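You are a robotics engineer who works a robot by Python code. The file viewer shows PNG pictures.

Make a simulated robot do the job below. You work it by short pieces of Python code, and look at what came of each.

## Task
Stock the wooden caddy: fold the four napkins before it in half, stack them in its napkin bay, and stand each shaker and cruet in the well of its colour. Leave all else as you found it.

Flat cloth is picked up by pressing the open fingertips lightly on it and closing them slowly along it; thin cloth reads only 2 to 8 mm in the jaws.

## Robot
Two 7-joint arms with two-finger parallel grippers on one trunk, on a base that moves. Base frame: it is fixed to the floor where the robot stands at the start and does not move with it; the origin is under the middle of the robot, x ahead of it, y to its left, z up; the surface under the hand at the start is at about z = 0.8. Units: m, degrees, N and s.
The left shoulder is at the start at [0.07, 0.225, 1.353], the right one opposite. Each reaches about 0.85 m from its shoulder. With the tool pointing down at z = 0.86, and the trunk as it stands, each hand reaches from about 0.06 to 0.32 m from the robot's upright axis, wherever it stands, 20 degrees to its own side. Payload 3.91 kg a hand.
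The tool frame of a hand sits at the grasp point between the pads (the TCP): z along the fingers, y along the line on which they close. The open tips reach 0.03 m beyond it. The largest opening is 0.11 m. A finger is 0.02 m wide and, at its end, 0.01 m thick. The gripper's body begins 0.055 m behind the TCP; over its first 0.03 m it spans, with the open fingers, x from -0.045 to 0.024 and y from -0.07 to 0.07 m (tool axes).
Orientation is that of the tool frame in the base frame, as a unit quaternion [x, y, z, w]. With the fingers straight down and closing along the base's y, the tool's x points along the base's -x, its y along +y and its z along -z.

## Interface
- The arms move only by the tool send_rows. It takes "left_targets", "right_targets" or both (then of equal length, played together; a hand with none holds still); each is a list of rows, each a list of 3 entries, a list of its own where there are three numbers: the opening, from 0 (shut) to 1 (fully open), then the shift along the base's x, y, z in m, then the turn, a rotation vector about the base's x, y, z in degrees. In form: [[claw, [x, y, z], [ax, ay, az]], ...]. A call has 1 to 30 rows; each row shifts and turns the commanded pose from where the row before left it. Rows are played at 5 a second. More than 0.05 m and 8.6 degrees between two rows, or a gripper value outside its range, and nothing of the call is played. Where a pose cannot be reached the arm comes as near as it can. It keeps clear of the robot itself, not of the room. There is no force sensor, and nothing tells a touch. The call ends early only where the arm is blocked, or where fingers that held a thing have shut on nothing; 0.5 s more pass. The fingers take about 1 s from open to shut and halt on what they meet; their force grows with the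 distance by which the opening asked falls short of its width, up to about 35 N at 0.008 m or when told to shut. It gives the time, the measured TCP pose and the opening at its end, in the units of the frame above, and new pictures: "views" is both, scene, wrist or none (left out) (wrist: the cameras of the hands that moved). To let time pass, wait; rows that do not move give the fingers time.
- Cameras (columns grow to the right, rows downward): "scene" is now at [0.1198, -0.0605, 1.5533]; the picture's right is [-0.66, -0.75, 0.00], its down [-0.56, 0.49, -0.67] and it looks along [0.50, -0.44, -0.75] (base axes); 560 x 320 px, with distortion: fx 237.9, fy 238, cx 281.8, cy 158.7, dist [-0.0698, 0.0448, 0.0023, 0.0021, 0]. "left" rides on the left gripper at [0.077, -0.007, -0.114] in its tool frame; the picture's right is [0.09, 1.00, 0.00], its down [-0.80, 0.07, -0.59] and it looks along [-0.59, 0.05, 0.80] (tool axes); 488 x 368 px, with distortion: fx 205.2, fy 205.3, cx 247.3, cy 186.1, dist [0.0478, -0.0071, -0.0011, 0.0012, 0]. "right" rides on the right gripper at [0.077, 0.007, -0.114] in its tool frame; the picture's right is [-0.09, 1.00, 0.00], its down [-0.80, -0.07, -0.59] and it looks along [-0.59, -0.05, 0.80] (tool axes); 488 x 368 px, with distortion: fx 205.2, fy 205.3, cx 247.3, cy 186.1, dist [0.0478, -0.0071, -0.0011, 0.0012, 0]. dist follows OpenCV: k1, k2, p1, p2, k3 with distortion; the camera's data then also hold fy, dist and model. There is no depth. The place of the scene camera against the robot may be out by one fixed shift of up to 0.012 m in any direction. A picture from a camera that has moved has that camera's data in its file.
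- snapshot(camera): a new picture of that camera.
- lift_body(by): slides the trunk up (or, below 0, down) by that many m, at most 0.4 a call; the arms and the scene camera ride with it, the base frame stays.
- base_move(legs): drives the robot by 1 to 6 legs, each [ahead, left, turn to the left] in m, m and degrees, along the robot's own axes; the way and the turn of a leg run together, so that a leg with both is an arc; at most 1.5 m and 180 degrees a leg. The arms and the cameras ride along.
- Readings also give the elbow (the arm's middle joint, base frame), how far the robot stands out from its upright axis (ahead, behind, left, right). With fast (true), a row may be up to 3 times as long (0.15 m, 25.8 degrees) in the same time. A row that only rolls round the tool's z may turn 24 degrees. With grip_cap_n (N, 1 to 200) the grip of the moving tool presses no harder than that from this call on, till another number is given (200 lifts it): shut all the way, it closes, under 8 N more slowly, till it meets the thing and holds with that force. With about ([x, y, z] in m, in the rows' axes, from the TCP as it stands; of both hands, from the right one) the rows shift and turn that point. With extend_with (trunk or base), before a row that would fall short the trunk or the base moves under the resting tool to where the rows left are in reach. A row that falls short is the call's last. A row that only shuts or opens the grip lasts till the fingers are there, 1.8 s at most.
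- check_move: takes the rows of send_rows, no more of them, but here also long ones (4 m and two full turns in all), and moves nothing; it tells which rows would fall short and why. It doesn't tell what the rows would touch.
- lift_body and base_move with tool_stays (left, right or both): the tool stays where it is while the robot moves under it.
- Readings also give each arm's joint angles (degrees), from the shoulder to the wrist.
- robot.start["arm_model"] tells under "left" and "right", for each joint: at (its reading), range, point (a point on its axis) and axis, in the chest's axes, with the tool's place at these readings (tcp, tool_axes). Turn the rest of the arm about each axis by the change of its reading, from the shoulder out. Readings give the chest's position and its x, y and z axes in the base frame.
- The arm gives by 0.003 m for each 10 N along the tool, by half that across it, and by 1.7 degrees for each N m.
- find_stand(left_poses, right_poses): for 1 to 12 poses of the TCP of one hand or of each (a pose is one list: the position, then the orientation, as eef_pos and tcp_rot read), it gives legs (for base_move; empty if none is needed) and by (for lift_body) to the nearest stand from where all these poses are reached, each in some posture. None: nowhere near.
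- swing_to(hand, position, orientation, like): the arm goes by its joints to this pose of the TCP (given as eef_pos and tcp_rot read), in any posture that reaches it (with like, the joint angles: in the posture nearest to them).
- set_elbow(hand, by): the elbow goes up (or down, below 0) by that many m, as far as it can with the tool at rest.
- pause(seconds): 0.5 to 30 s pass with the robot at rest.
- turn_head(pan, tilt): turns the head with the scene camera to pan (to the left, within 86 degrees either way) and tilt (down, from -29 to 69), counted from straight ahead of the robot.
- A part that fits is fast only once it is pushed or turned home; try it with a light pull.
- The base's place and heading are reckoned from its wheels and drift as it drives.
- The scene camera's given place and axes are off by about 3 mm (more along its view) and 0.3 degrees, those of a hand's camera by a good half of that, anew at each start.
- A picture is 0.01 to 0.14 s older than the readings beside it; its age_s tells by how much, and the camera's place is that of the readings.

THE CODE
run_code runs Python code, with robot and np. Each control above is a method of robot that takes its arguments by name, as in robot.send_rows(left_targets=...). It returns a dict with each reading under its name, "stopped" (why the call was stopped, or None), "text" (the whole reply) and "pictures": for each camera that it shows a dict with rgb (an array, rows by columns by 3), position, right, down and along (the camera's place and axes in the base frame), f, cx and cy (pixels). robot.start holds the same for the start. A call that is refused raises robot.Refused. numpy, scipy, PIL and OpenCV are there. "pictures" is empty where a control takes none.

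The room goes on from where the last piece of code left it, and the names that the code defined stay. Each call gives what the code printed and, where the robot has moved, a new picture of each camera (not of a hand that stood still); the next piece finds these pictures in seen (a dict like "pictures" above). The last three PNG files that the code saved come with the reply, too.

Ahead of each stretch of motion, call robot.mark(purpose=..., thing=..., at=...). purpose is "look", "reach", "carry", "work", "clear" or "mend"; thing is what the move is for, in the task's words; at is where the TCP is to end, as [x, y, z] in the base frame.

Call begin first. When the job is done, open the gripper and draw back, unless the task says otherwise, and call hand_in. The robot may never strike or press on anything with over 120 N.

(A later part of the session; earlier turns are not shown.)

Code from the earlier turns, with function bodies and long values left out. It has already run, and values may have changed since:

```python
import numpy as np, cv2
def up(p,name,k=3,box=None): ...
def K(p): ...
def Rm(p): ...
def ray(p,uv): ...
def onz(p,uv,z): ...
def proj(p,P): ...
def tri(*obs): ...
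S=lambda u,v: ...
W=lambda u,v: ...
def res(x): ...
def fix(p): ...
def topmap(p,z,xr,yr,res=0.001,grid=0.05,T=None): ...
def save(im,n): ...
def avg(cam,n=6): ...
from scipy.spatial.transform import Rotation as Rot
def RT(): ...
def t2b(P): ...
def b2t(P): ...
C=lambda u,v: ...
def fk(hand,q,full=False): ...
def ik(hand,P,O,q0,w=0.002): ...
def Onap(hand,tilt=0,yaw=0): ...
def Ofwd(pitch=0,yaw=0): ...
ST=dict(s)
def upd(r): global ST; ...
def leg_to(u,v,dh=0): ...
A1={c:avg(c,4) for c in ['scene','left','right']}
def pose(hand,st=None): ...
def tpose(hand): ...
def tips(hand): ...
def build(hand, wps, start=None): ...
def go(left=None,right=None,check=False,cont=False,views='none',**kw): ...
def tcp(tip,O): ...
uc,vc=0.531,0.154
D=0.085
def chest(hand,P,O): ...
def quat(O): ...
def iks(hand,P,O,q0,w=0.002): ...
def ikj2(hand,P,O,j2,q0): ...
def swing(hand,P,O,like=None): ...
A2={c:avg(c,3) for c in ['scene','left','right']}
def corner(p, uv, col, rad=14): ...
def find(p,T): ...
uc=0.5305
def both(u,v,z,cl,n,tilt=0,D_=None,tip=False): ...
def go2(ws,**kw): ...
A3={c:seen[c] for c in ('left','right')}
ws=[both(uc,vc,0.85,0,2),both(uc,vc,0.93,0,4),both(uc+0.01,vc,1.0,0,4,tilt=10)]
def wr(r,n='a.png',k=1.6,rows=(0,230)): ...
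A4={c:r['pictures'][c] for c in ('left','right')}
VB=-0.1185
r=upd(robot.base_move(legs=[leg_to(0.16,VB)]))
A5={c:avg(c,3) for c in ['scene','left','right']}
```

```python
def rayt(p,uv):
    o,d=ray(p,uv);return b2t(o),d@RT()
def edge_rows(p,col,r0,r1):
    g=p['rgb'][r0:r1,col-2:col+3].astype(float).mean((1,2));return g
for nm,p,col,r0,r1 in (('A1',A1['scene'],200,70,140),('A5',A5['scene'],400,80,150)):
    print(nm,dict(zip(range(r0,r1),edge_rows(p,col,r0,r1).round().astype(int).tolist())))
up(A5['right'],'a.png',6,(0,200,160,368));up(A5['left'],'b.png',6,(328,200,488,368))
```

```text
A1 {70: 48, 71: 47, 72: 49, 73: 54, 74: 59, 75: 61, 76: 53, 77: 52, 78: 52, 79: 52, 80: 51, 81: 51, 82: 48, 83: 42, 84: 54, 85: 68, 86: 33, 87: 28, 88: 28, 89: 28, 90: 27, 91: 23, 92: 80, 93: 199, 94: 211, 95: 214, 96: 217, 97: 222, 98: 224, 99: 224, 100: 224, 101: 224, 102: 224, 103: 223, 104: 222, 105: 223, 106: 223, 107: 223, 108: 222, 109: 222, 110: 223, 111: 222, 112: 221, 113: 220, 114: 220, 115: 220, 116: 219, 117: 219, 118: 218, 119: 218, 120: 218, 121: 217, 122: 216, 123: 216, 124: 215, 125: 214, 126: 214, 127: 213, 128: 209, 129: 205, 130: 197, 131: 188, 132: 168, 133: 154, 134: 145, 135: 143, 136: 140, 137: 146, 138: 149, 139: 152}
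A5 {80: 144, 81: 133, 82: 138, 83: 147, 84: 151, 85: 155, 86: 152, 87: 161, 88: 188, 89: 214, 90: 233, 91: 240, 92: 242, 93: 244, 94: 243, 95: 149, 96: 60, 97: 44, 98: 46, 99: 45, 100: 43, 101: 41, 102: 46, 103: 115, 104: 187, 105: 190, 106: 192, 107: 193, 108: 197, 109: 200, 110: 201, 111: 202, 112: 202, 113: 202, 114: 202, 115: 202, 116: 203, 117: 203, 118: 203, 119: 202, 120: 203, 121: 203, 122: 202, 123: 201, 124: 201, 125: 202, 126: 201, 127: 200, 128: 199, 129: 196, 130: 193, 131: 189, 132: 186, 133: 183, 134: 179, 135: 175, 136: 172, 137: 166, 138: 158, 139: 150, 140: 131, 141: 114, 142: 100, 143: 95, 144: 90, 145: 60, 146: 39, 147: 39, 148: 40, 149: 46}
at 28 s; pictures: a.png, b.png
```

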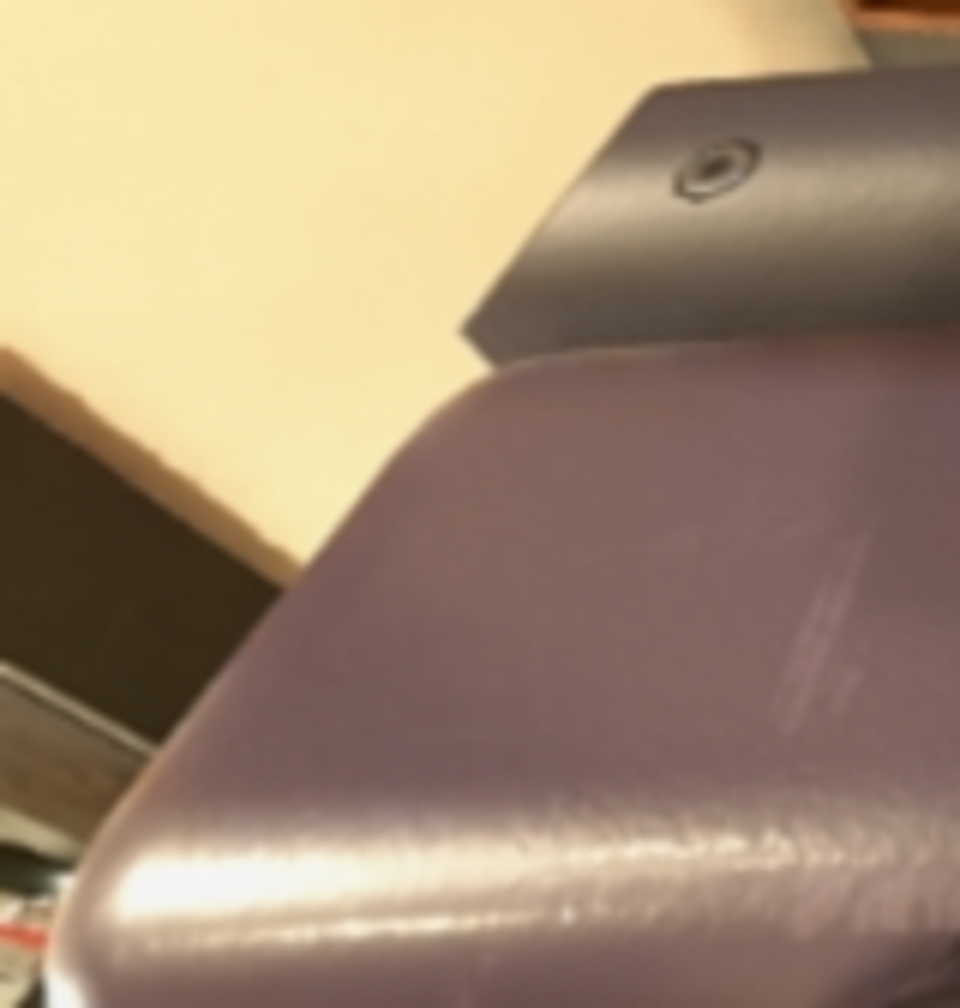

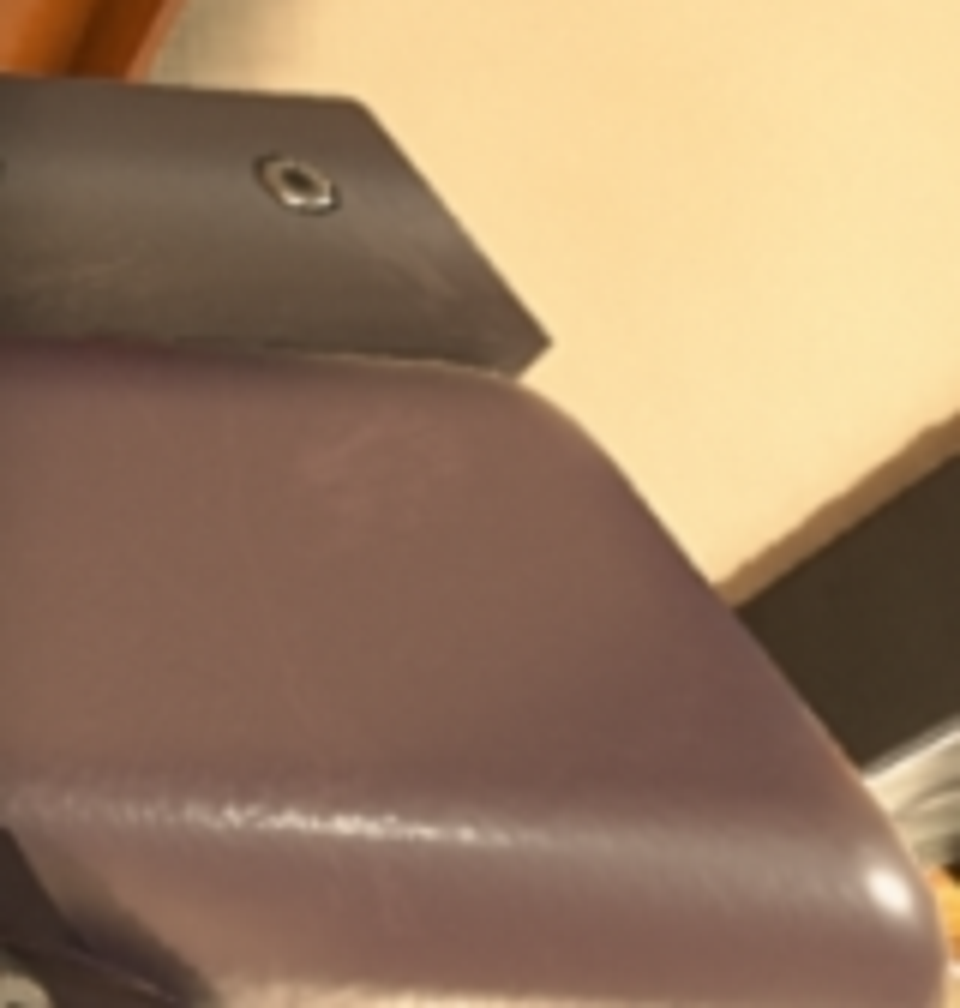

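```python
def line_x(*obs):
    A=[];b=[]
    for p,uv in obs:
        o,d=rayt(p,uv);n=np.array([d[2],-d[0]]);n/=np.linalg.norm(n);A.append(n);b.append(n@o[[0,2]])
    x=np.linalg.lstsq(np.array(A),np.array(b),rcond=None)[0];return x,np.array(A)@x-b
print('sill low',line_x((A5['scene'],(400,103)),(A1['scene'],(200,92.2)),(A5['right'],(150/6,200+497/6)),(A5['left'],(328+850/6,200+527/6))))
print('sill top',line_x((A5['scene'],(400,95)),(A1['scene'],(200,85.5)),(A5['right'],(75/6,200+705/6)),(A5['left'],(328+915/6,200+742/6))))
print('wall foot',b2t(onz(A5['right'],(70,103),0.8)),b2t(onz(A5['left'],(440,50),0.8)))
# bottles seen from the hands: heights
print('green top',[b2t(tri((A5['left'],(349,38)),(A4['right'],(126,152)),(A2['right'],(36,211)))[0])])
print('red top',[b2t(tri((A5['left'],(420,37)),(A4['right'],(82,136)),(A4['left'],(374,196)))[0])])
print('black top',[b2t(tri((A2['left'],(448,192)),(A4['right'],(155,193)),(A4['left'],(365,145)))[0])])
print('purple top',[b2t(tri((A2['right'],(3,298)),(A4['right'],(90,217)),(A4['left'],(461,148)))[0])])
```

```text
sill low (array([0.921 , 1.0193]), array([ 0.0019, -0.0021,  0.0001,  0.0001]))
sill top (array([0.919 , 1.0512]), array([ 0.0038, -0.0042,  0.0001,  0.0002]))
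wall foot [ 0.953  -0.1517  0.8   ] [0.9198 0.0915 0.8   ]
green top [array([0.7028, 0.0952, 0.9205])]
red top [array([0.8117, 0.0994, 0.8693])]
black top [array([0.7392, 0.2005, 0.8718])]
purple top [array([0.8304, 0.218 , 0.9199])]
at 28 s; pictures: none, as the robot has not moved
```

```python
VB=-0.115
robot.mark(purpose='carry',thing='orange napkin',at=t2b([0.735,VB-D,0.85]).tolist())
ws=[both(0.72,VB+0.015,0.975,0,4,tilt=22,tip=True),both(0.83,VB,0.975,0,5,tilt=35,tip=True),both(0.872,VB,0.965,0,3,tilt=38,tip=True)]
go2(ws+[both(0.83,VB,0.89,0,5,tilt=38,tip=True),both(0.745,VB,0.83,0,5,tilt=33,tip=True)],check=True)
r=go2(ws,views='both');wr(r)
```

```text
every row is in reach
left tcp [ 0.8537 -0.0294  0.9885] err mm [ 0.2  0.6 -0.1] ang 0.3 w 0.0016 [29.3, -4.9, -19.1, 70.0, 16.2, -62.0, -85.9]
right tcp [ 0.8536 -0.1992  0.9878] err mm [ 0.   0.8 -0.8] ang 0.3 w 0.0018 [29.9, -9.7, -17.4, 67.5, 23.8, -60.3, -94.9]
at 32 s; pictures: scene, right, left, a.png
```

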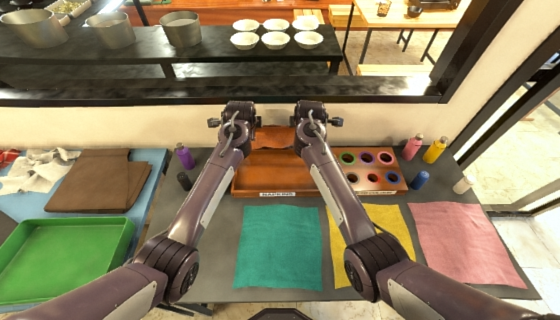

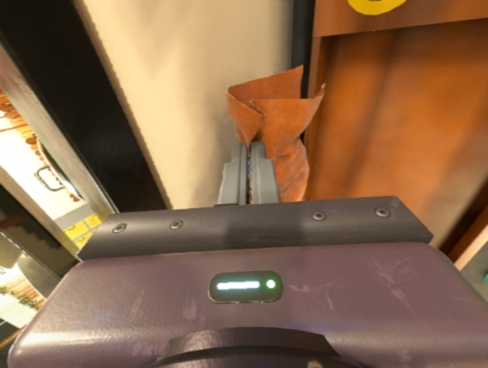

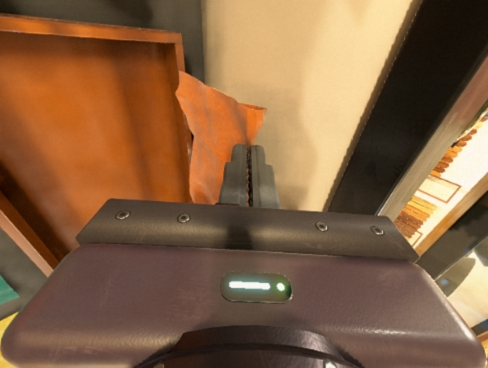

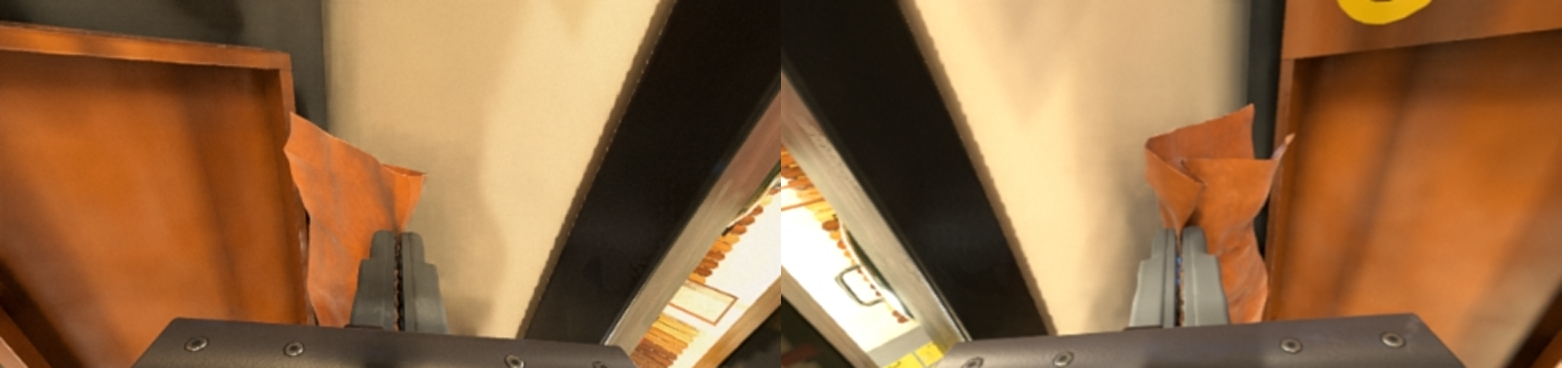

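```python
ws=[both(0.868,VB,0.932,0,2,tilt=38,tip=True),both(0.83,VB,0.895,0,3,tilt=38,tip=True),both(0.785,VB,0.862,0,4,tilt=37,tip=True),both(0.752,VB,0.832,0,4,tilt=35,tip=True)]
r=go2(ws,cont=True,views='both');wr(r);up(r['pictures']['scene'],'b.png',6,(190,110,370,240))
```

```text
left tcp [ 0.734  -0.0297  0.8564] err mm [-0.8  0.3 -0.2] ang 0.3 w 0.0016 [8.0, -1.5, -23.5, 77.8, 19.1, -51.4, -84.7]
right tcp [ 0.7343 -0.1991  0.8573] err mm [-0.5  0.9  0.7] ang 0.2 w 0.0018 [8.3, -5.0, -22.9, 76.2, 22.8, -50.5, -89.6]
at 37 s; pictures: scene, right, left, a.png, b.png
```

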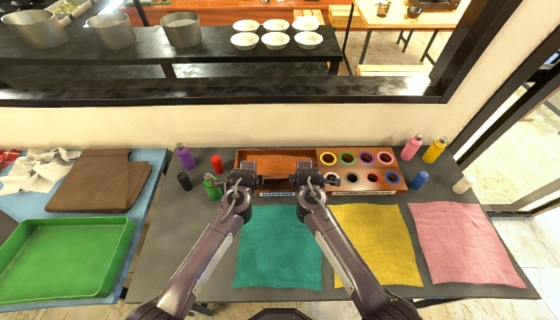

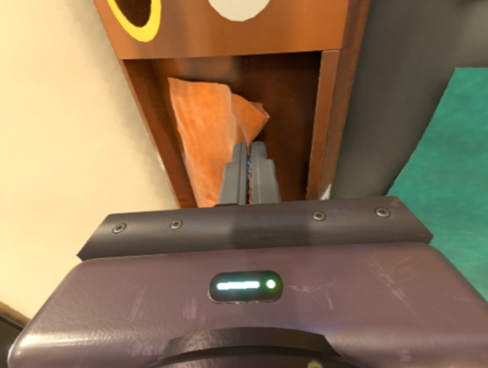

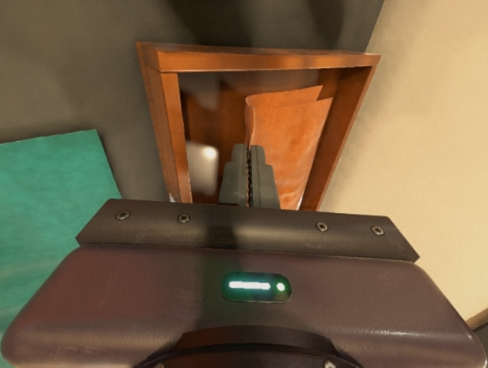

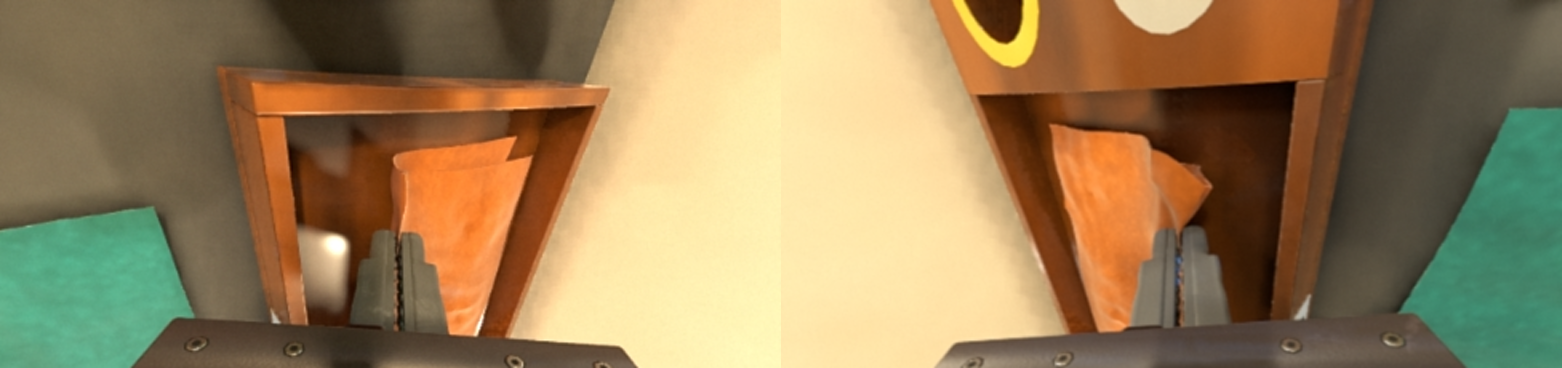

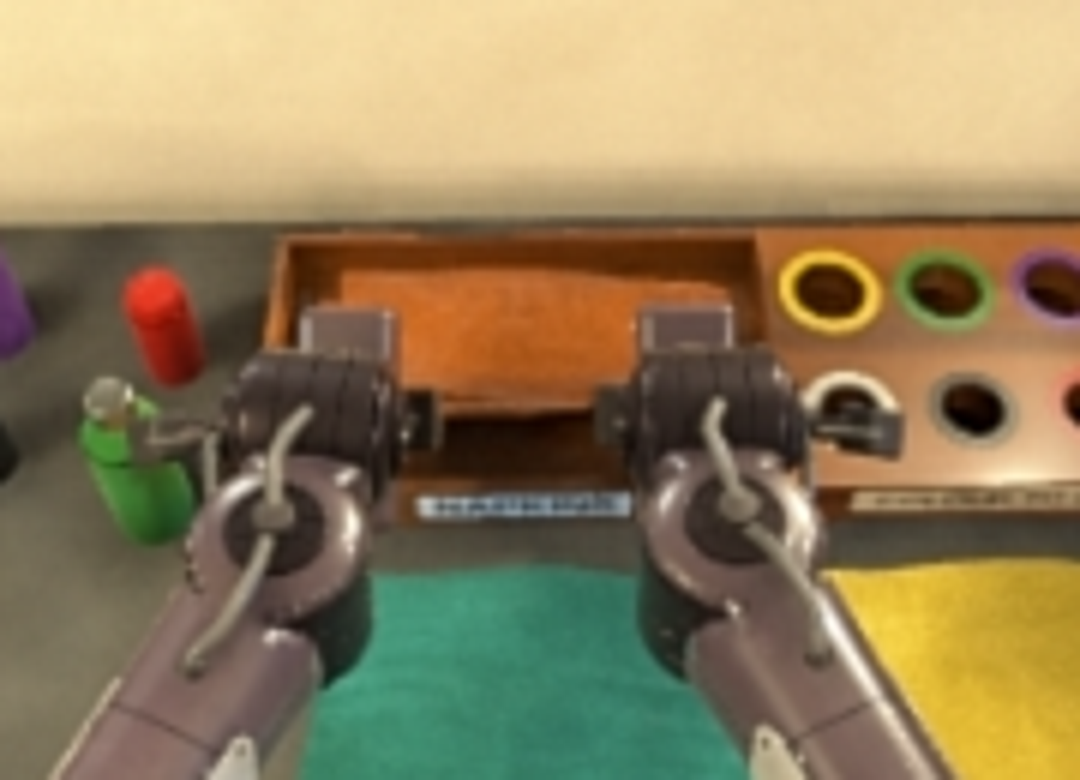

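```python
def baymap(ps,z=0.812,n='a.png',cams=('left','right')):
    save(np.hstack([topmap(ps[c],z,(0.66,0.92),(-0.31,0.08),res=0.0005,T=t2b) for c in cams]),n)
baymap(r['pictures'])
for c,pts in (('left',[(516,136),(533,156)]),('right',[(1051-781,124),(1212-781,187)])):
    print(c,[b2t(onz(r['pictures'][c],(np.array(q)+.5)/1.6-.5,0.812)) for q in pts])
```

```text
left [array([0.8483, 0.0126, 0.812 ]), array([ 0.8719, -0.0002,  0.812 ])]
right [array([ 0.8549, -0.2467,  0.812 ]), array([ 0.7453, -0.2231,  0.812 ])]
at 37 s; pictures: a.png
```

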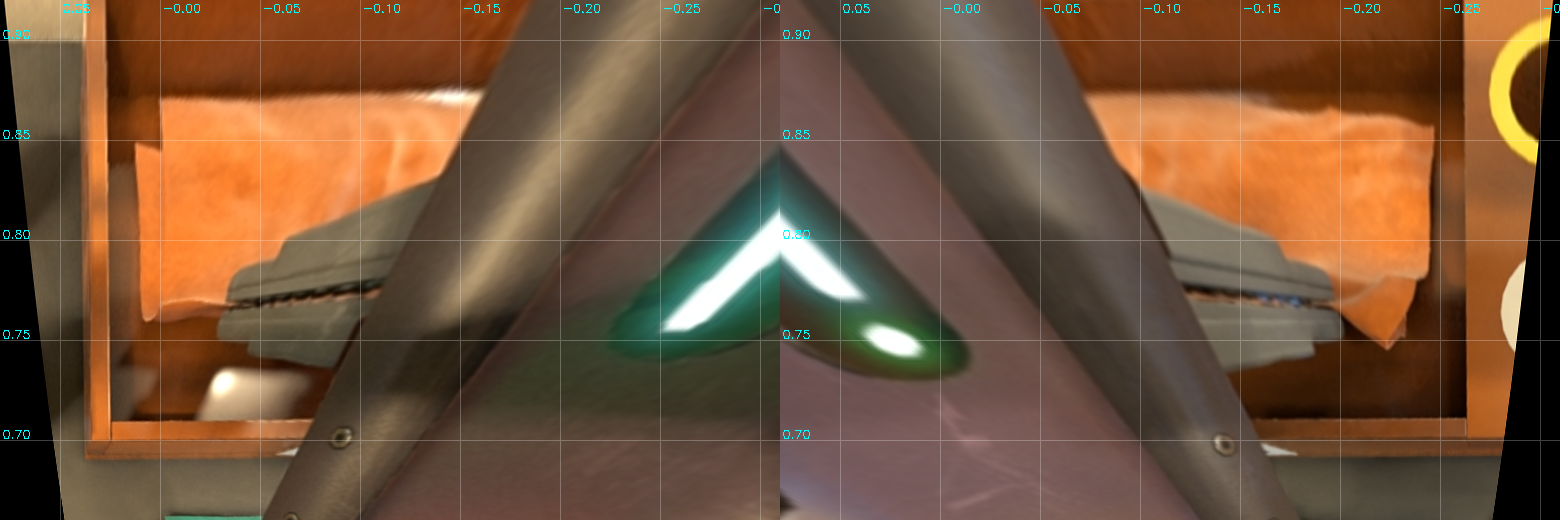

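```python
go2([both(0.740,VB,0.831,0,2,tilt=33,tip=True)],cont=True)
robot.mark(purpose='clear',thing='orange napkin',at=t2b([0.67,VB-D,0.93]).tolist())
r=go2([both(0.740,VB,0.831,0.14,1,tilt=33,tip=True),both(0.722,VB,0.857,0.16,3,tilt=33,tip=True),both(0.69,VB,0.905,0.3,3,tilt=28,tip=True)],cont=True,views='both');wr(r,'b.png');baymap(r['pictures'])
```

```text
left tcp [ 0.7229 -0.0296  0.8557] err mm [-0.7  0.4 -0.5] ang 0.2 w 0.0016 [7.0, -1.2, -23.7, 79.6, 19.4, -54.1, -84.9]
right tcp [ 0.7234 -0.1986  0.8568] err mm [-0.3  1.4  0.6] ang 0.2 w 0.0018 [7.3, -4.7, -23.4, 78.0, 23.5, -53.1, -90.0]
left tcp [ 0.6751 -0.0295  0.931 ] err mm [-0.9  0.5 -0.5] ang 0.4 w 0.0327 [4.1, 4.7, -30.5, 98.9, 30.1, -73.5, -88.8]
right tcp [ 0.6755 -0.1985  0.932 ] err mm [-0.4  1.5  0.5] ang 0.2 w 0.0329 [5.4, 2.2, -32.7, 96.9, 37.2, -72.9, -95.0]
at 41 s; pictures: scene, right, left, b.png, a.png
```

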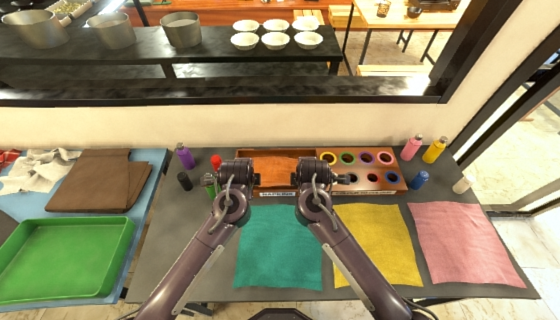

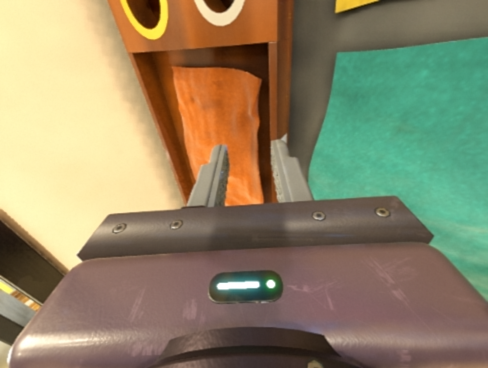

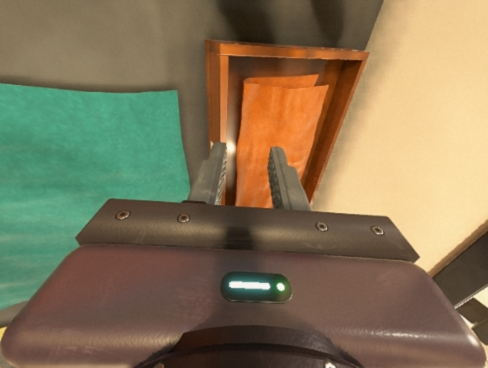

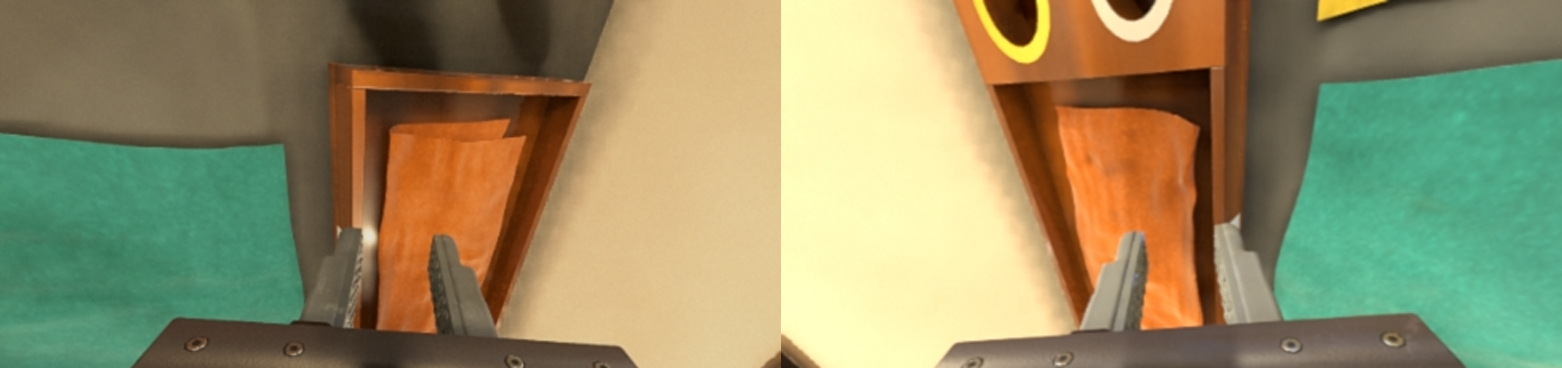

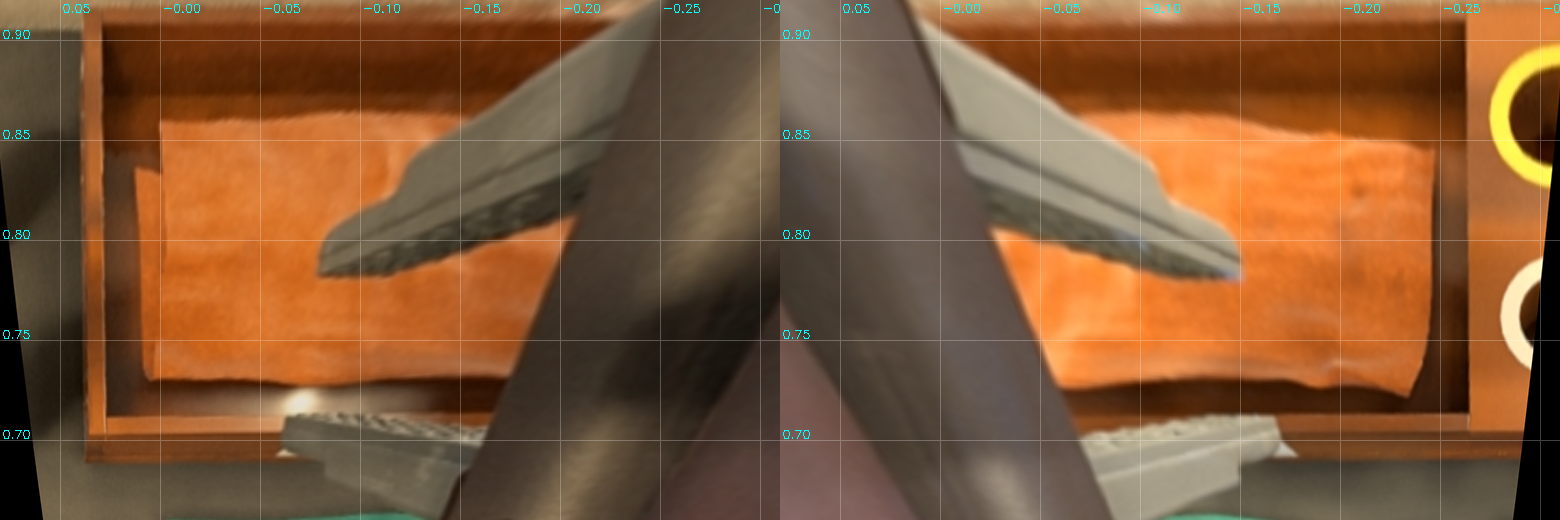

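```python
A6={c:r['pictures'][c] for c in ('left','right')};A6['scene']=avg('scene',3)
for c,pts in (('left',[(85,86),(426,121)]),('right',[(411,94),(83,110)])):
    print(c,[b2t(onz(A3[c],q,0.805)) for q in pts])
def mask(im,col):
    hsv=cv2.cvtColor(im,cv2.COLOR_RGB2HSV);h,sa,v=[hsv[...,i].astype(int) for i in range(3)]
    return {'teal':(h>65)&(h<100)&(sa>70),'yellow':(h>18)&(h<34)&(sa>130)&(v>110),'pink':((h<12)|(h>168))&(sa>45)&(sa<165)&(v>140)}[col]
def napmeas(p,col,v0,z=0.803):
    xr=(0.37,0.69);yr=(v0-0.16,v0+0.16);rs=0.0005
    im=topmap(p,z,xr,yr,res=rs,grid=0,T=t2b);m=mask(im,col).astype(np.uint8)
    m=cv2.morphologyEx(m,cv2.MORPH_OPEN,np.ones((5,5)))
    n,l,stt,_=cv2.connectedComponentsWithStats(m);m=l==1+np.argmax(stt[1:,4])
    out=[]
    for dv in (0.115,0.085,0.04,0,-0.04,-0.085,-0.115):
        c=int(round((yr[1]-v0-dv)/rs));rr=np.where(m[:,c])[0]
        if len(rr): a,b=xr[1]-rr.max()*rs,xr[1]-rr.min()*rs;out.append('v%.3f: %.4f %.4f mid %.4f'%(v0+dv,a,b,(a+b)/2))
    for u in (0.42,0.53,0.64):
        cc=np.where(m[int((xr[1]-u)/rs)])[0]
        if len(cc): a,b=yr[1]-cc.min()*rs,yr[1]-cc.max()*rs;out.append('u%.2f: %.4f %.4f mid %.4f'%(u,a,b,(a+b)/2))
    print('\n'.join(out))
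for nm,p in (('scene',A6['scene']),('left',A6['left']),('right',A6['right']),('A1 right',A1['right']),('A1 left',A1['left'])):
    print(nm);napmeas(p,'teal',-0.12)
```

```text
left [array([0.4257, 0.2774, 0.805 ]), array([0.6489, 0.2756, 0.805 ])]
right [array([0.4247, 0.0355, 0.805 ]), array([0.6379, 0.0268, 0.805 ])]
scene
v-0.005: 0.4075 0.5980 mid 0.5027
v-0.035: 0.4115 0.6565 mid 0.5340
v-0.080: 0.4105 0.6585 mid 0.5345
v-0.120: 0.4080 0.6615 mid 0.5347
v-0.160: 0.4080 0.6605 mid 0.5342
v-0.205: 0.4040 0.6050 mid 0.5045
v-0.235: 0.3995 0.5465 mid 0.4730
u0.42: 0.0050 -0.2410 mid -0.1180
u0.53: 0.0000 -0.2455 mid -0.1228
u0.64: -0.0230 -0.1765 mid -0.0997
left
v-0.005: 0.5415 0.5760 mid 0.5587
v-0.035: 0.5280 0.6610 mid 0.5945
v-0.080: 0.5085 0.6625 mid 0.5855
v-0.120: 0.4915 0.6650 mid 0.5782
v-0.160: 0.4745 0.5325 mid 0.5035
v-0.205: 0.4675 0.4980 mid 0.4827
v-0.235: 0.4430 0.4700 mid 0.4565
u0.53: -0.0290 -0.1765 mid -0.1027
u0.64: -0.0065 -0.1425 mid -0.0745
right
v-0.035: 0.4665 0.4900 mid 0.4782
v-0.080: 0.4850 0.5295 mid 0.5072
v-0.120: 0.5020 0.6640 mid 0.5830
v-0.160: 0.5190 0.6610 mid 0.5900
v-0.205: 0.5390 0.6535 mid 0.5962
v-0.235: 0.5525 0.6525 mid 0.6025
u0.53: -0.0810 -0.1865 mid -0.1337
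u0.64: -0.0885 -0.2525 mid -0.1705
A1 right
v-0.005: 0.4130 0.6600 mid 0.5365
v-0.035: 0.4145 0.6580 mid 0.5362
v-0.080: 0.4130 0.6190 mid 0.5160
v-0.120: 0.4105 0.5965 mid 0.5035
v-0.160: 0.4100 0.6595 mid 0.5347
v-0.205: 0.4060 0.6520 mid 0.5290
v-0.235: 0.4010 0.6530 mid 0.5270
u0.42: 0.0050 -0.2405 mid -0.1178
u0.53: 0.0005 -0.2530 mid -0.1263
u0.64: -0.0050 -0.2510 mid -0.1280
A1 left
v-0.005: 0.4115 0.5560 mid 0.4837
v-0.035: 0.4150 0.6575 mid 0.5362
v-0.080: 0.4150 0.6585 mid 0.5367
v-0.120: 0.4120 0.5625 mid 0.4872
v-0.160: 0.4125 0.5930 mid 0.5027
v-0.205: 0.4085 0.6390 mid 0.5237
v-0.235: 0.4040 0.6505 mid 0.5272
u0.42: 0.0040 -0.2415 mid -0.1188
u0.53: -0.0025 -0.2530 mid -0.1278
u0.64: -0.0095 -0.2515 mid -0.1305
at 41 s; pictures: none, as the robot has not moved
```

```python
def both(u,v,z,cl,n,tilt=0,yaw=0,tip=False):
    o=[];Rz=Rot.from_euler('z',yaw,degrees=True)
    for h,sg in (('left',1),('right',-1)):
        O=Onap(h,tilt,yaw);P=np.array([u,v,z])+Rz.apply([0,sg*D,0]);o.append((tcp(P,O) if tip else P,O,cl,n))
    return o
def ends(ps,col,u0,v0,z=0.803):
    res={}
    for h,sg in (('left',1),('right',-1)):
        xr=(u0-0.16,u0+0.16);yr=tuple(sorted((v0+sg*0.06,v0+sg*0.15)));rs=0.0005
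        im=topmap(ps[h],z,xr,yr,res=rs,grid=0,T=t2b);m=cv2.morphologyEx(mask(im,col).astype(np.uint8),cv2.MORPH_OPEN,np.ones((3,3)))
        n,l,stt,_=cv2.connectedComponentsWithStats(m);rr,cc=np.where(l==1+np.argmax(stt[1:,4]))
        U=xr[1]-rr*rs;V=yr[1]-cc*rs
        i=np.argmax(-U+sg*V);j=np.argmax(U+sg*V)
        k=np.abs(V-(v0+sg*0.10))<0.002
        res[h]=np.array([[U[i],V[i]],[U[j],V[j]]])
        print(h,'near',res[h][0],'far',res[h][1],'mid',res[h].mean(0),'| at 0.10:',U[k].min().round(4),U[k].max().round(4),((U[k].min()+U[k].max())/2).round(4))
    a,b=res['left'].mean(0),res['right'].mean(0)
    return (a+b)/2,-np.degrees(np.arctan2(a[0]-b[0],a[1]-b[1])),res
OP=0.38
uc,vc,yw=0.5325,-0.1255,-2.4
robot.mark(purpose='reach',thing='teal napkin',at=t2b([uc,vc-D,0.83]).tolist())
r=go2([both(0.60,-0.12,0.925,OP,4,tilt=14,yaw=-1),both(uc,vc,0.88,OP,4,yaw=yw)],cont=True,views='wrist')
H=r['pictures'];print(ends(H,'teal',uc,vc)[:2])
save(np.hstack([topmap(H[c],0.803,(0.35,0.75),(-0.33,0.08),res=0.0006,T=t2b) for c in ('left','right')]),'a.png')
```

```text
left tcp [ 0.5355 -0.0408  0.8798] err mm [-0.5 -0.2 -0.2] ang 0.1 w 0.0417 [-3.9, 6.7, -34.0, 102.8, 29.9, -96.4, -87.7]
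right tcp [ 0.5283 -0.2096  0.8812] err mm [-0.7  0.8  1.2] ang 0.3 w 0.0428 [-2.2, 9.2, -38.6, 103.0, 45.1, -97.7, -93.4]
left near [0.4115 0.0065] far [ 0.6595 -0.0065] mid [ 0.5355 -0.    ] | at 0.10: 0.4155 0.6585 0.537
right near [ 0.4    -0.2405] far [ 0.6535 -0.25  ] mid [ 0.5268 -0.2452] | at 0.10: 0.4005 0.652 0.5262
(array([ 0.5311, -0.1226]), np.float64(-2.0433252332609935))
at 43 s; pictures: scene, right, left, a.png
```

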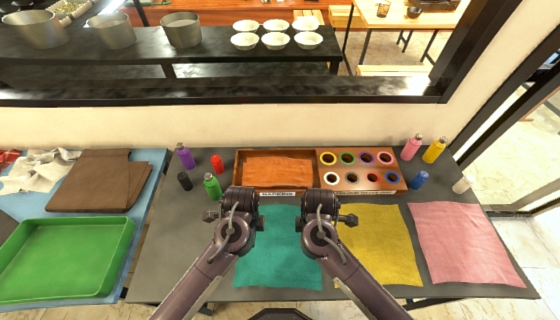

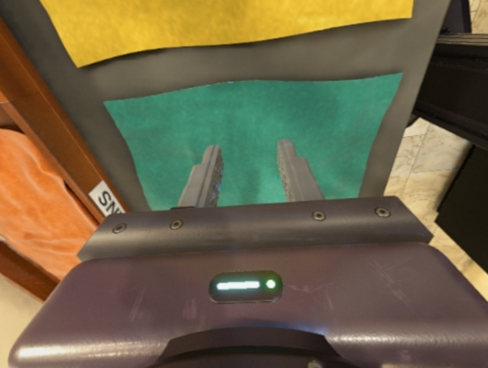

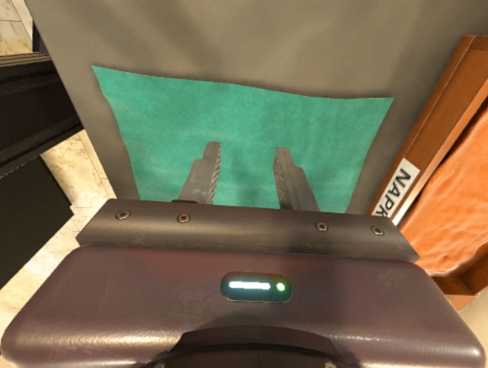

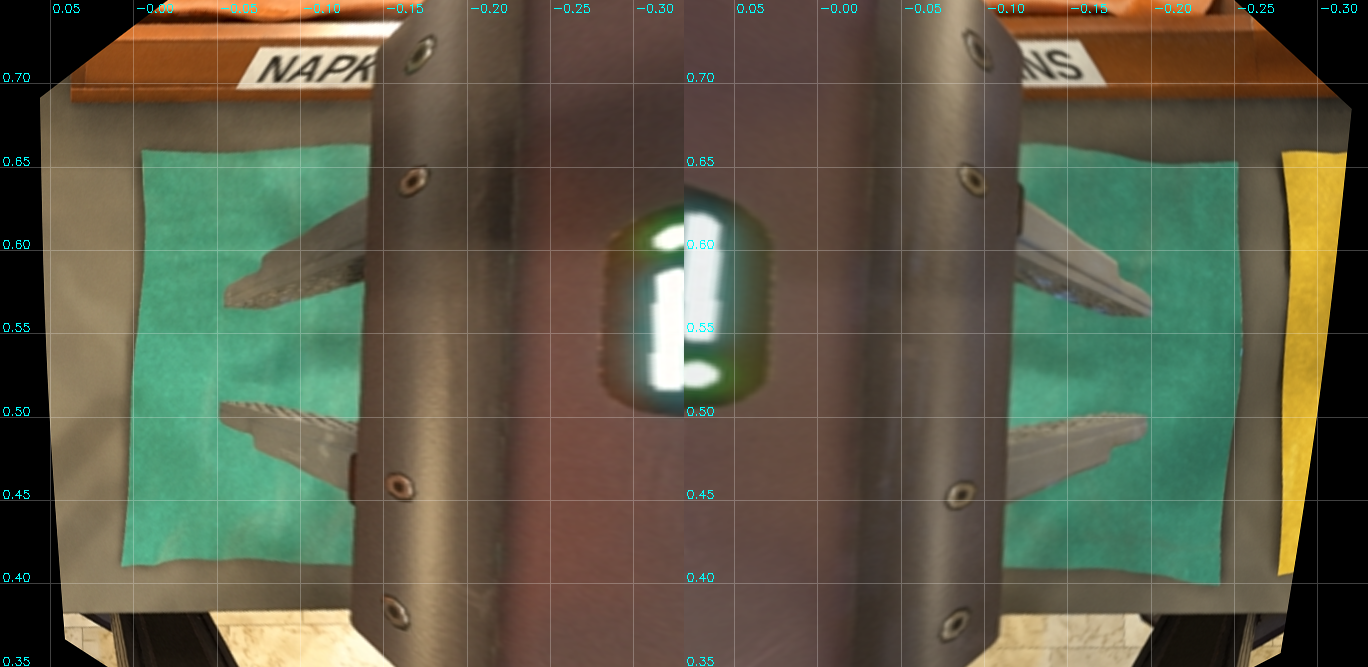

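```python
uc,vc,yw=0.532,-0.1245,-2.3
ZP=0.8283
go2([both(uc,vc,0.84,OP,2,yaw=yw),both(uc,vc,ZP,OP,2,yaw=yw)],cont=True)
robot.mark(purpose='work',thing='teal napkin',at=t2b([uc,vc-D,0.83]).tolist())
r=go2([both(uc,vc,ZP,0,9,yaw=yw)],cont=True,views='wrist')
G=r['pictures'];print(ends(G,'teal',uc,vc)[:2]);wr(r)
```

```text
left tcp [ 0.5346 -0.0396  0.8311] err mm [-0.8 -0.1  2.8] ang 0.2 w 0.0417 [-6.1, 2.5, -29.9, 94.8, 27.6, -87.9, -89.9]
right tcp [ 0.5282 -0.2083  0.8311] err mm [-0.4  1.1  2.8] ang 0.1 w 0.0414 [-5.9, 2.1, -32.1, 94.4, 41.7, -87.7, -97.4]
left tcp [ 0.5352 -0.0394  0.8312] err mm [-0.3  0.1  2.9] ang 0.3 w 0.0043 [-6.3, 2.3, -29.6, 94.9, 27.4, -87.8, -89.8]
right tcp [ 0.5284 -0.2082  0.8311] err mm [-0.2  1.3  2.8] ang 0.3 w 0.0018 [-6.2, 2.0, -31.8, 94.7, 41.4, -87.5, -97.5]
left near [0.426 0.005] far [ 0.533 -0.001] mid [0.4795 0.002 ] | at 0.10: 0.43 0.534 0.482
right near [ 0.531  -0.2525] far [ 0.6385 -0.2485] mid [ 0.5848 -0.2505] | at 0.10: 0.5305 0.6385 0.5845
(array([ 0.5321, -0.1242]), np.float64(22.6279205936131))
at 53 s; pictures: scene, right, left, a.png
```

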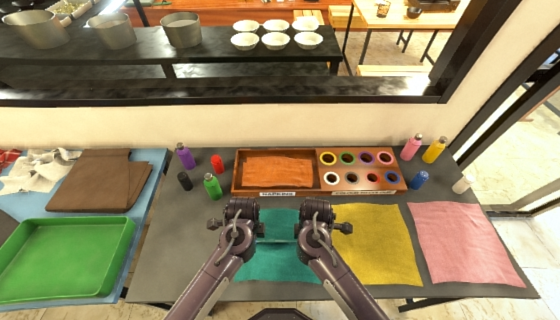

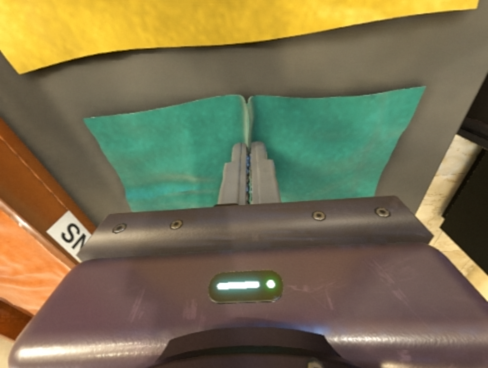

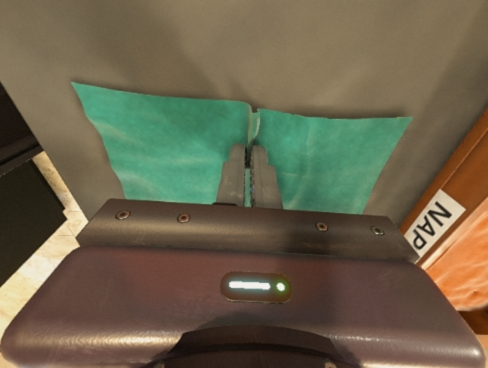

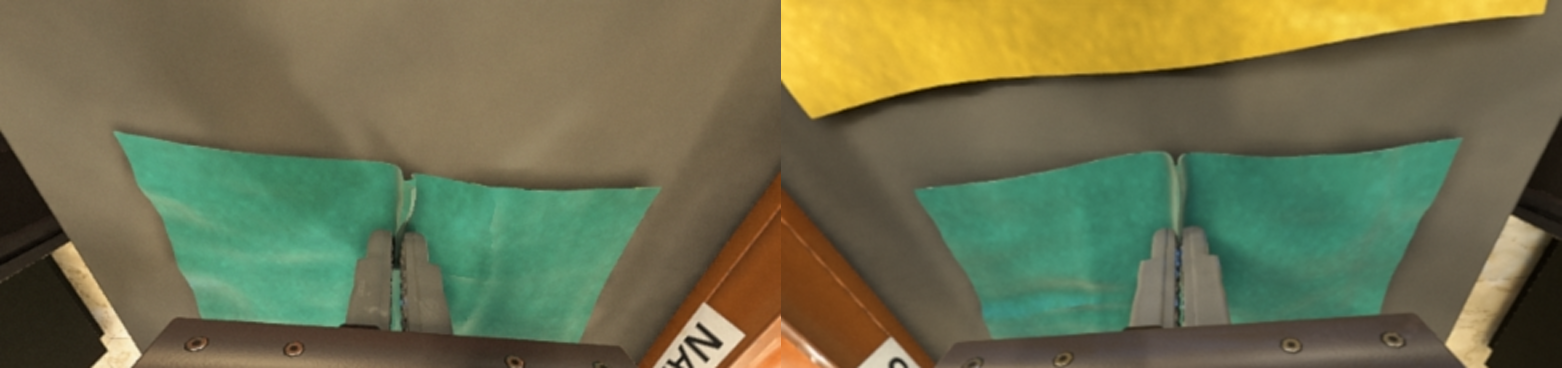

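```python
def ends(ps,col,u0,v0,z=0.803):
    res={}
    for h,sg in (('left',1),('right',-1)):
        xr=(u0-0.15,u0+0.15);yr=tuple(sorted((v0+sg*0.06,v0+sg*0.145)));rs=0.0005
        im=topmap(ps[h],z,xr,yr,res=rs,grid=0,T=t2b);m=cv2.morphologyEx(mask(im,col).astype(np.uint8),cv2.MORPH_OPEN,np.ones((3,3)))
        n,l,stt,_=cv2.connectedComponentsWithStats(m);rr,cc=np.where(np.isin(l,1+np.where(stt[1:,4]>4000)[0]))
        U=xr[1]-rr*rs;V=yr[1]-cc*rs
        i=np.argmax(-U+sg*V);j=np.argmax(U+sg*V)
        k=np.abs(V-(v0+sg*0.10))<0.002
        res[h]=np.array([[U[i],V[i]],[U[j],V[j]]])
        print(h,'near',res[h][0],'far',res[h][1],'mid',res[h].mean(0),'| at 0.10:',U[k].min().round(4),U[k].max().round(4),((U[k].min()+U[k].max())/2).round(4))
    a,b=res['left'].mean(0),res['right'].mean(0)
    return (a+b)/2,-np.degrees(np.arctan2(a[0]-b[0],a[1]-b[1]))*-1,res
print(ends(G,'teal',uc,vc)[:2]);print(ends(H,'teal',uc,vc)[:2])
up(G['left'],'a.png',6,(190,90,310,215))
```

```text
left near [0.426 0.005] far [ 0.644 -0.006] mid [ 0.535  -0.0005] | at 0.10: 0.43 0.643 0.5365
right near [ 0.4165 -0.2415] far [ 0.6385 -0.2485] mid [ 0.5275 -0.245 ] | at 0.10: 0.4165 0.6385 0.5275
(array([ 0.5312, -0.1227]), np.float64(1.7569883099081895))
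left near [0.4115 0.0065] far [ 0.6595 -0.0065] mid [ 0.5355 -0.    ] | at 0.10: 0.415 0.6585 0.5368
right near [ 0.4    -0.2405] far [ 0.6535 -0.25  ] mid [ 0.5268 -0.2452] | at 0.10: 0.4005 0.652 0.5262
(array([ 0.5311, -0.1226]), np.float64(2.0433252332610192))
at 53 s; pictures: a.png
```

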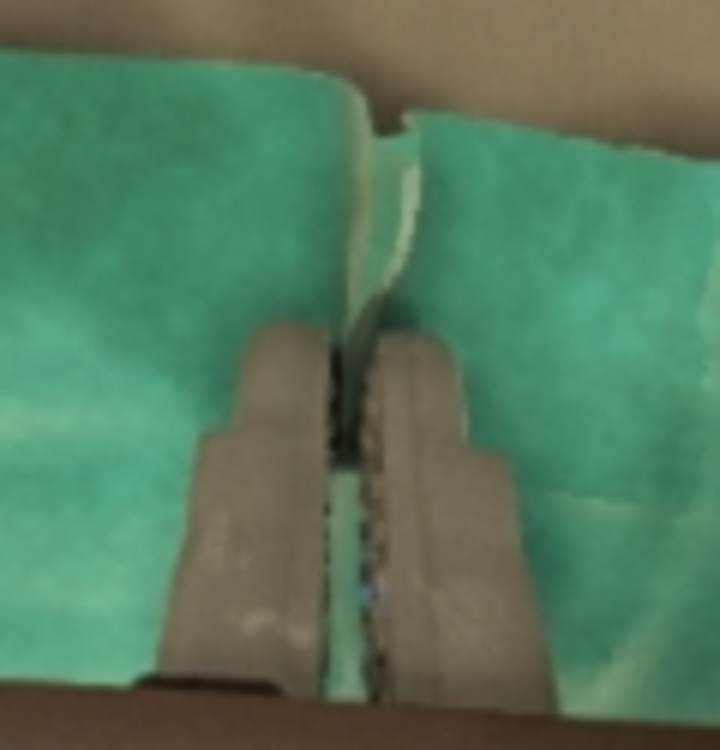

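```python
VB=-0.117
robot.mark(purpose='carry',thing='teal napkin',at=t2b([0.722,VB-D,0.858]).tolist())
ws=[both(uc,vc,0.82,0,2,yaw=yw,tip=True),both(uc,vc,0.90,0,4,yaw=yw,tip=True),both(uc+0.025,vc,0.955,0,3,tilt=7,yaw=yw/2,tip=True),both(0.62,VB,0.98,0,3,tilt=16,tip=True),both(0.83,VB,0.98,0,7,tilt=35,tip=True),both(0.872,VB,0.97,0,3,tilt=38,tip=True)]
go2(ws,cont=True,check=True)
r=go2(ws,cont=True,views='both');wr(r);up(r['pictures']['scene'],'b.png',6,(190,100,370,230))
```

```text
every row is in reach
left tcp [ 0.853  -0.032   0.9943] err mm [-0.5  0.   0.7] ang 0.2 w 0.0016 [29.6, -6.1, -18.8, 70.1, 19.0, -62.6, -89.2]
right tcp [ 0.8529 -0.2011  0.9946] err mm [-0.7  0.9  1. ] ang 0.3 w 0.0018 [29.9, -9.3, -17.7, 68.6, 24.0, -61.2, -95.0]
at 58 s; pictures: scene, right, left, a.png, b.png
```

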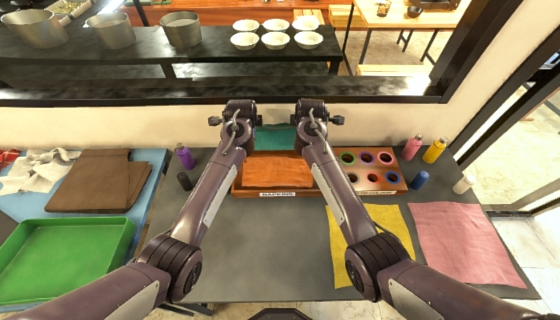

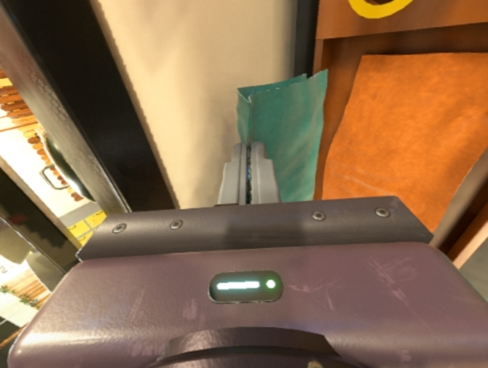

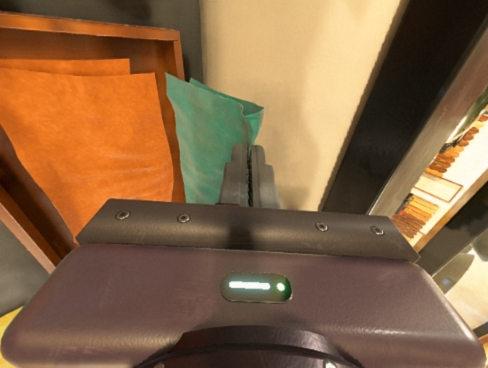

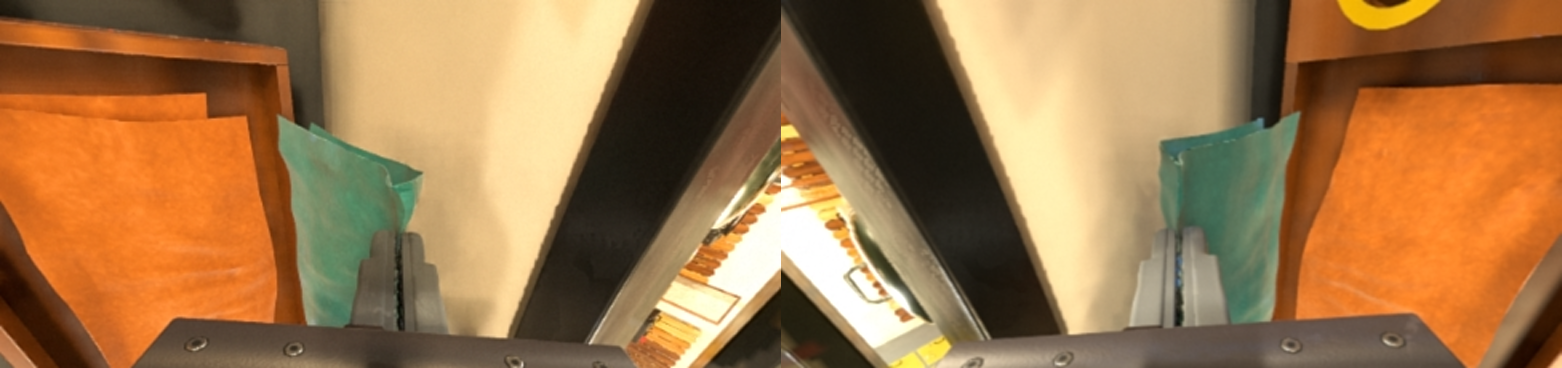

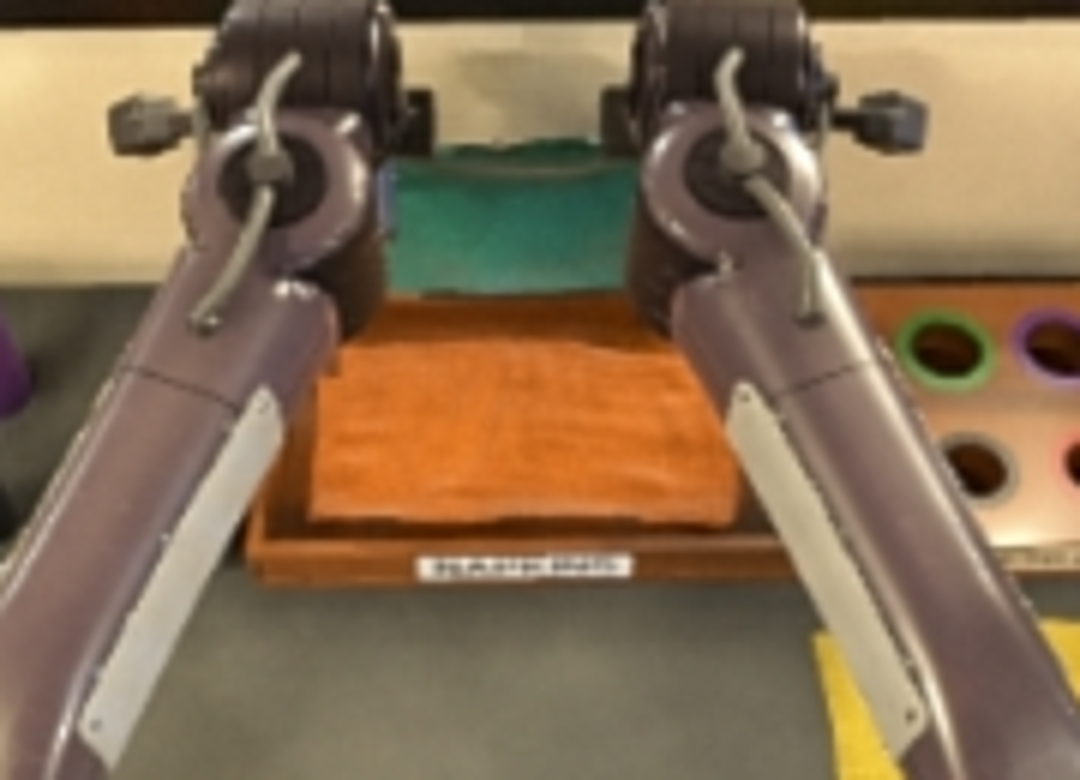

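```python
A7=r['pictures'];Q=lambda x,y,off=0:((x-off+.5)/1.6-.5,(y+.5)/1.6-.5)
for nm,h,a,b in (('bottom L','left',Q(206,93),Q(510,119)),('top L','left',Q(246,117),Q(526,136)),('top R','right',Q(1359,88,781),Q(1057,106,781))):
    X,e=tri((A7[h],a),(A6[h],b));print(nm,b2t(X),e)
baymap(A7,0.811)
```

```text
bottom L [0.8379 0.0119 0.8107] [0.0002, 0.0002]
top L [ 0.859  -0.0005  0.8129] [0.0007, 0.0007]
top R [ 0.8458 -0.2467  0.8098] [0.0001, 0.0001]
at 58 s; pictures: a.png
```

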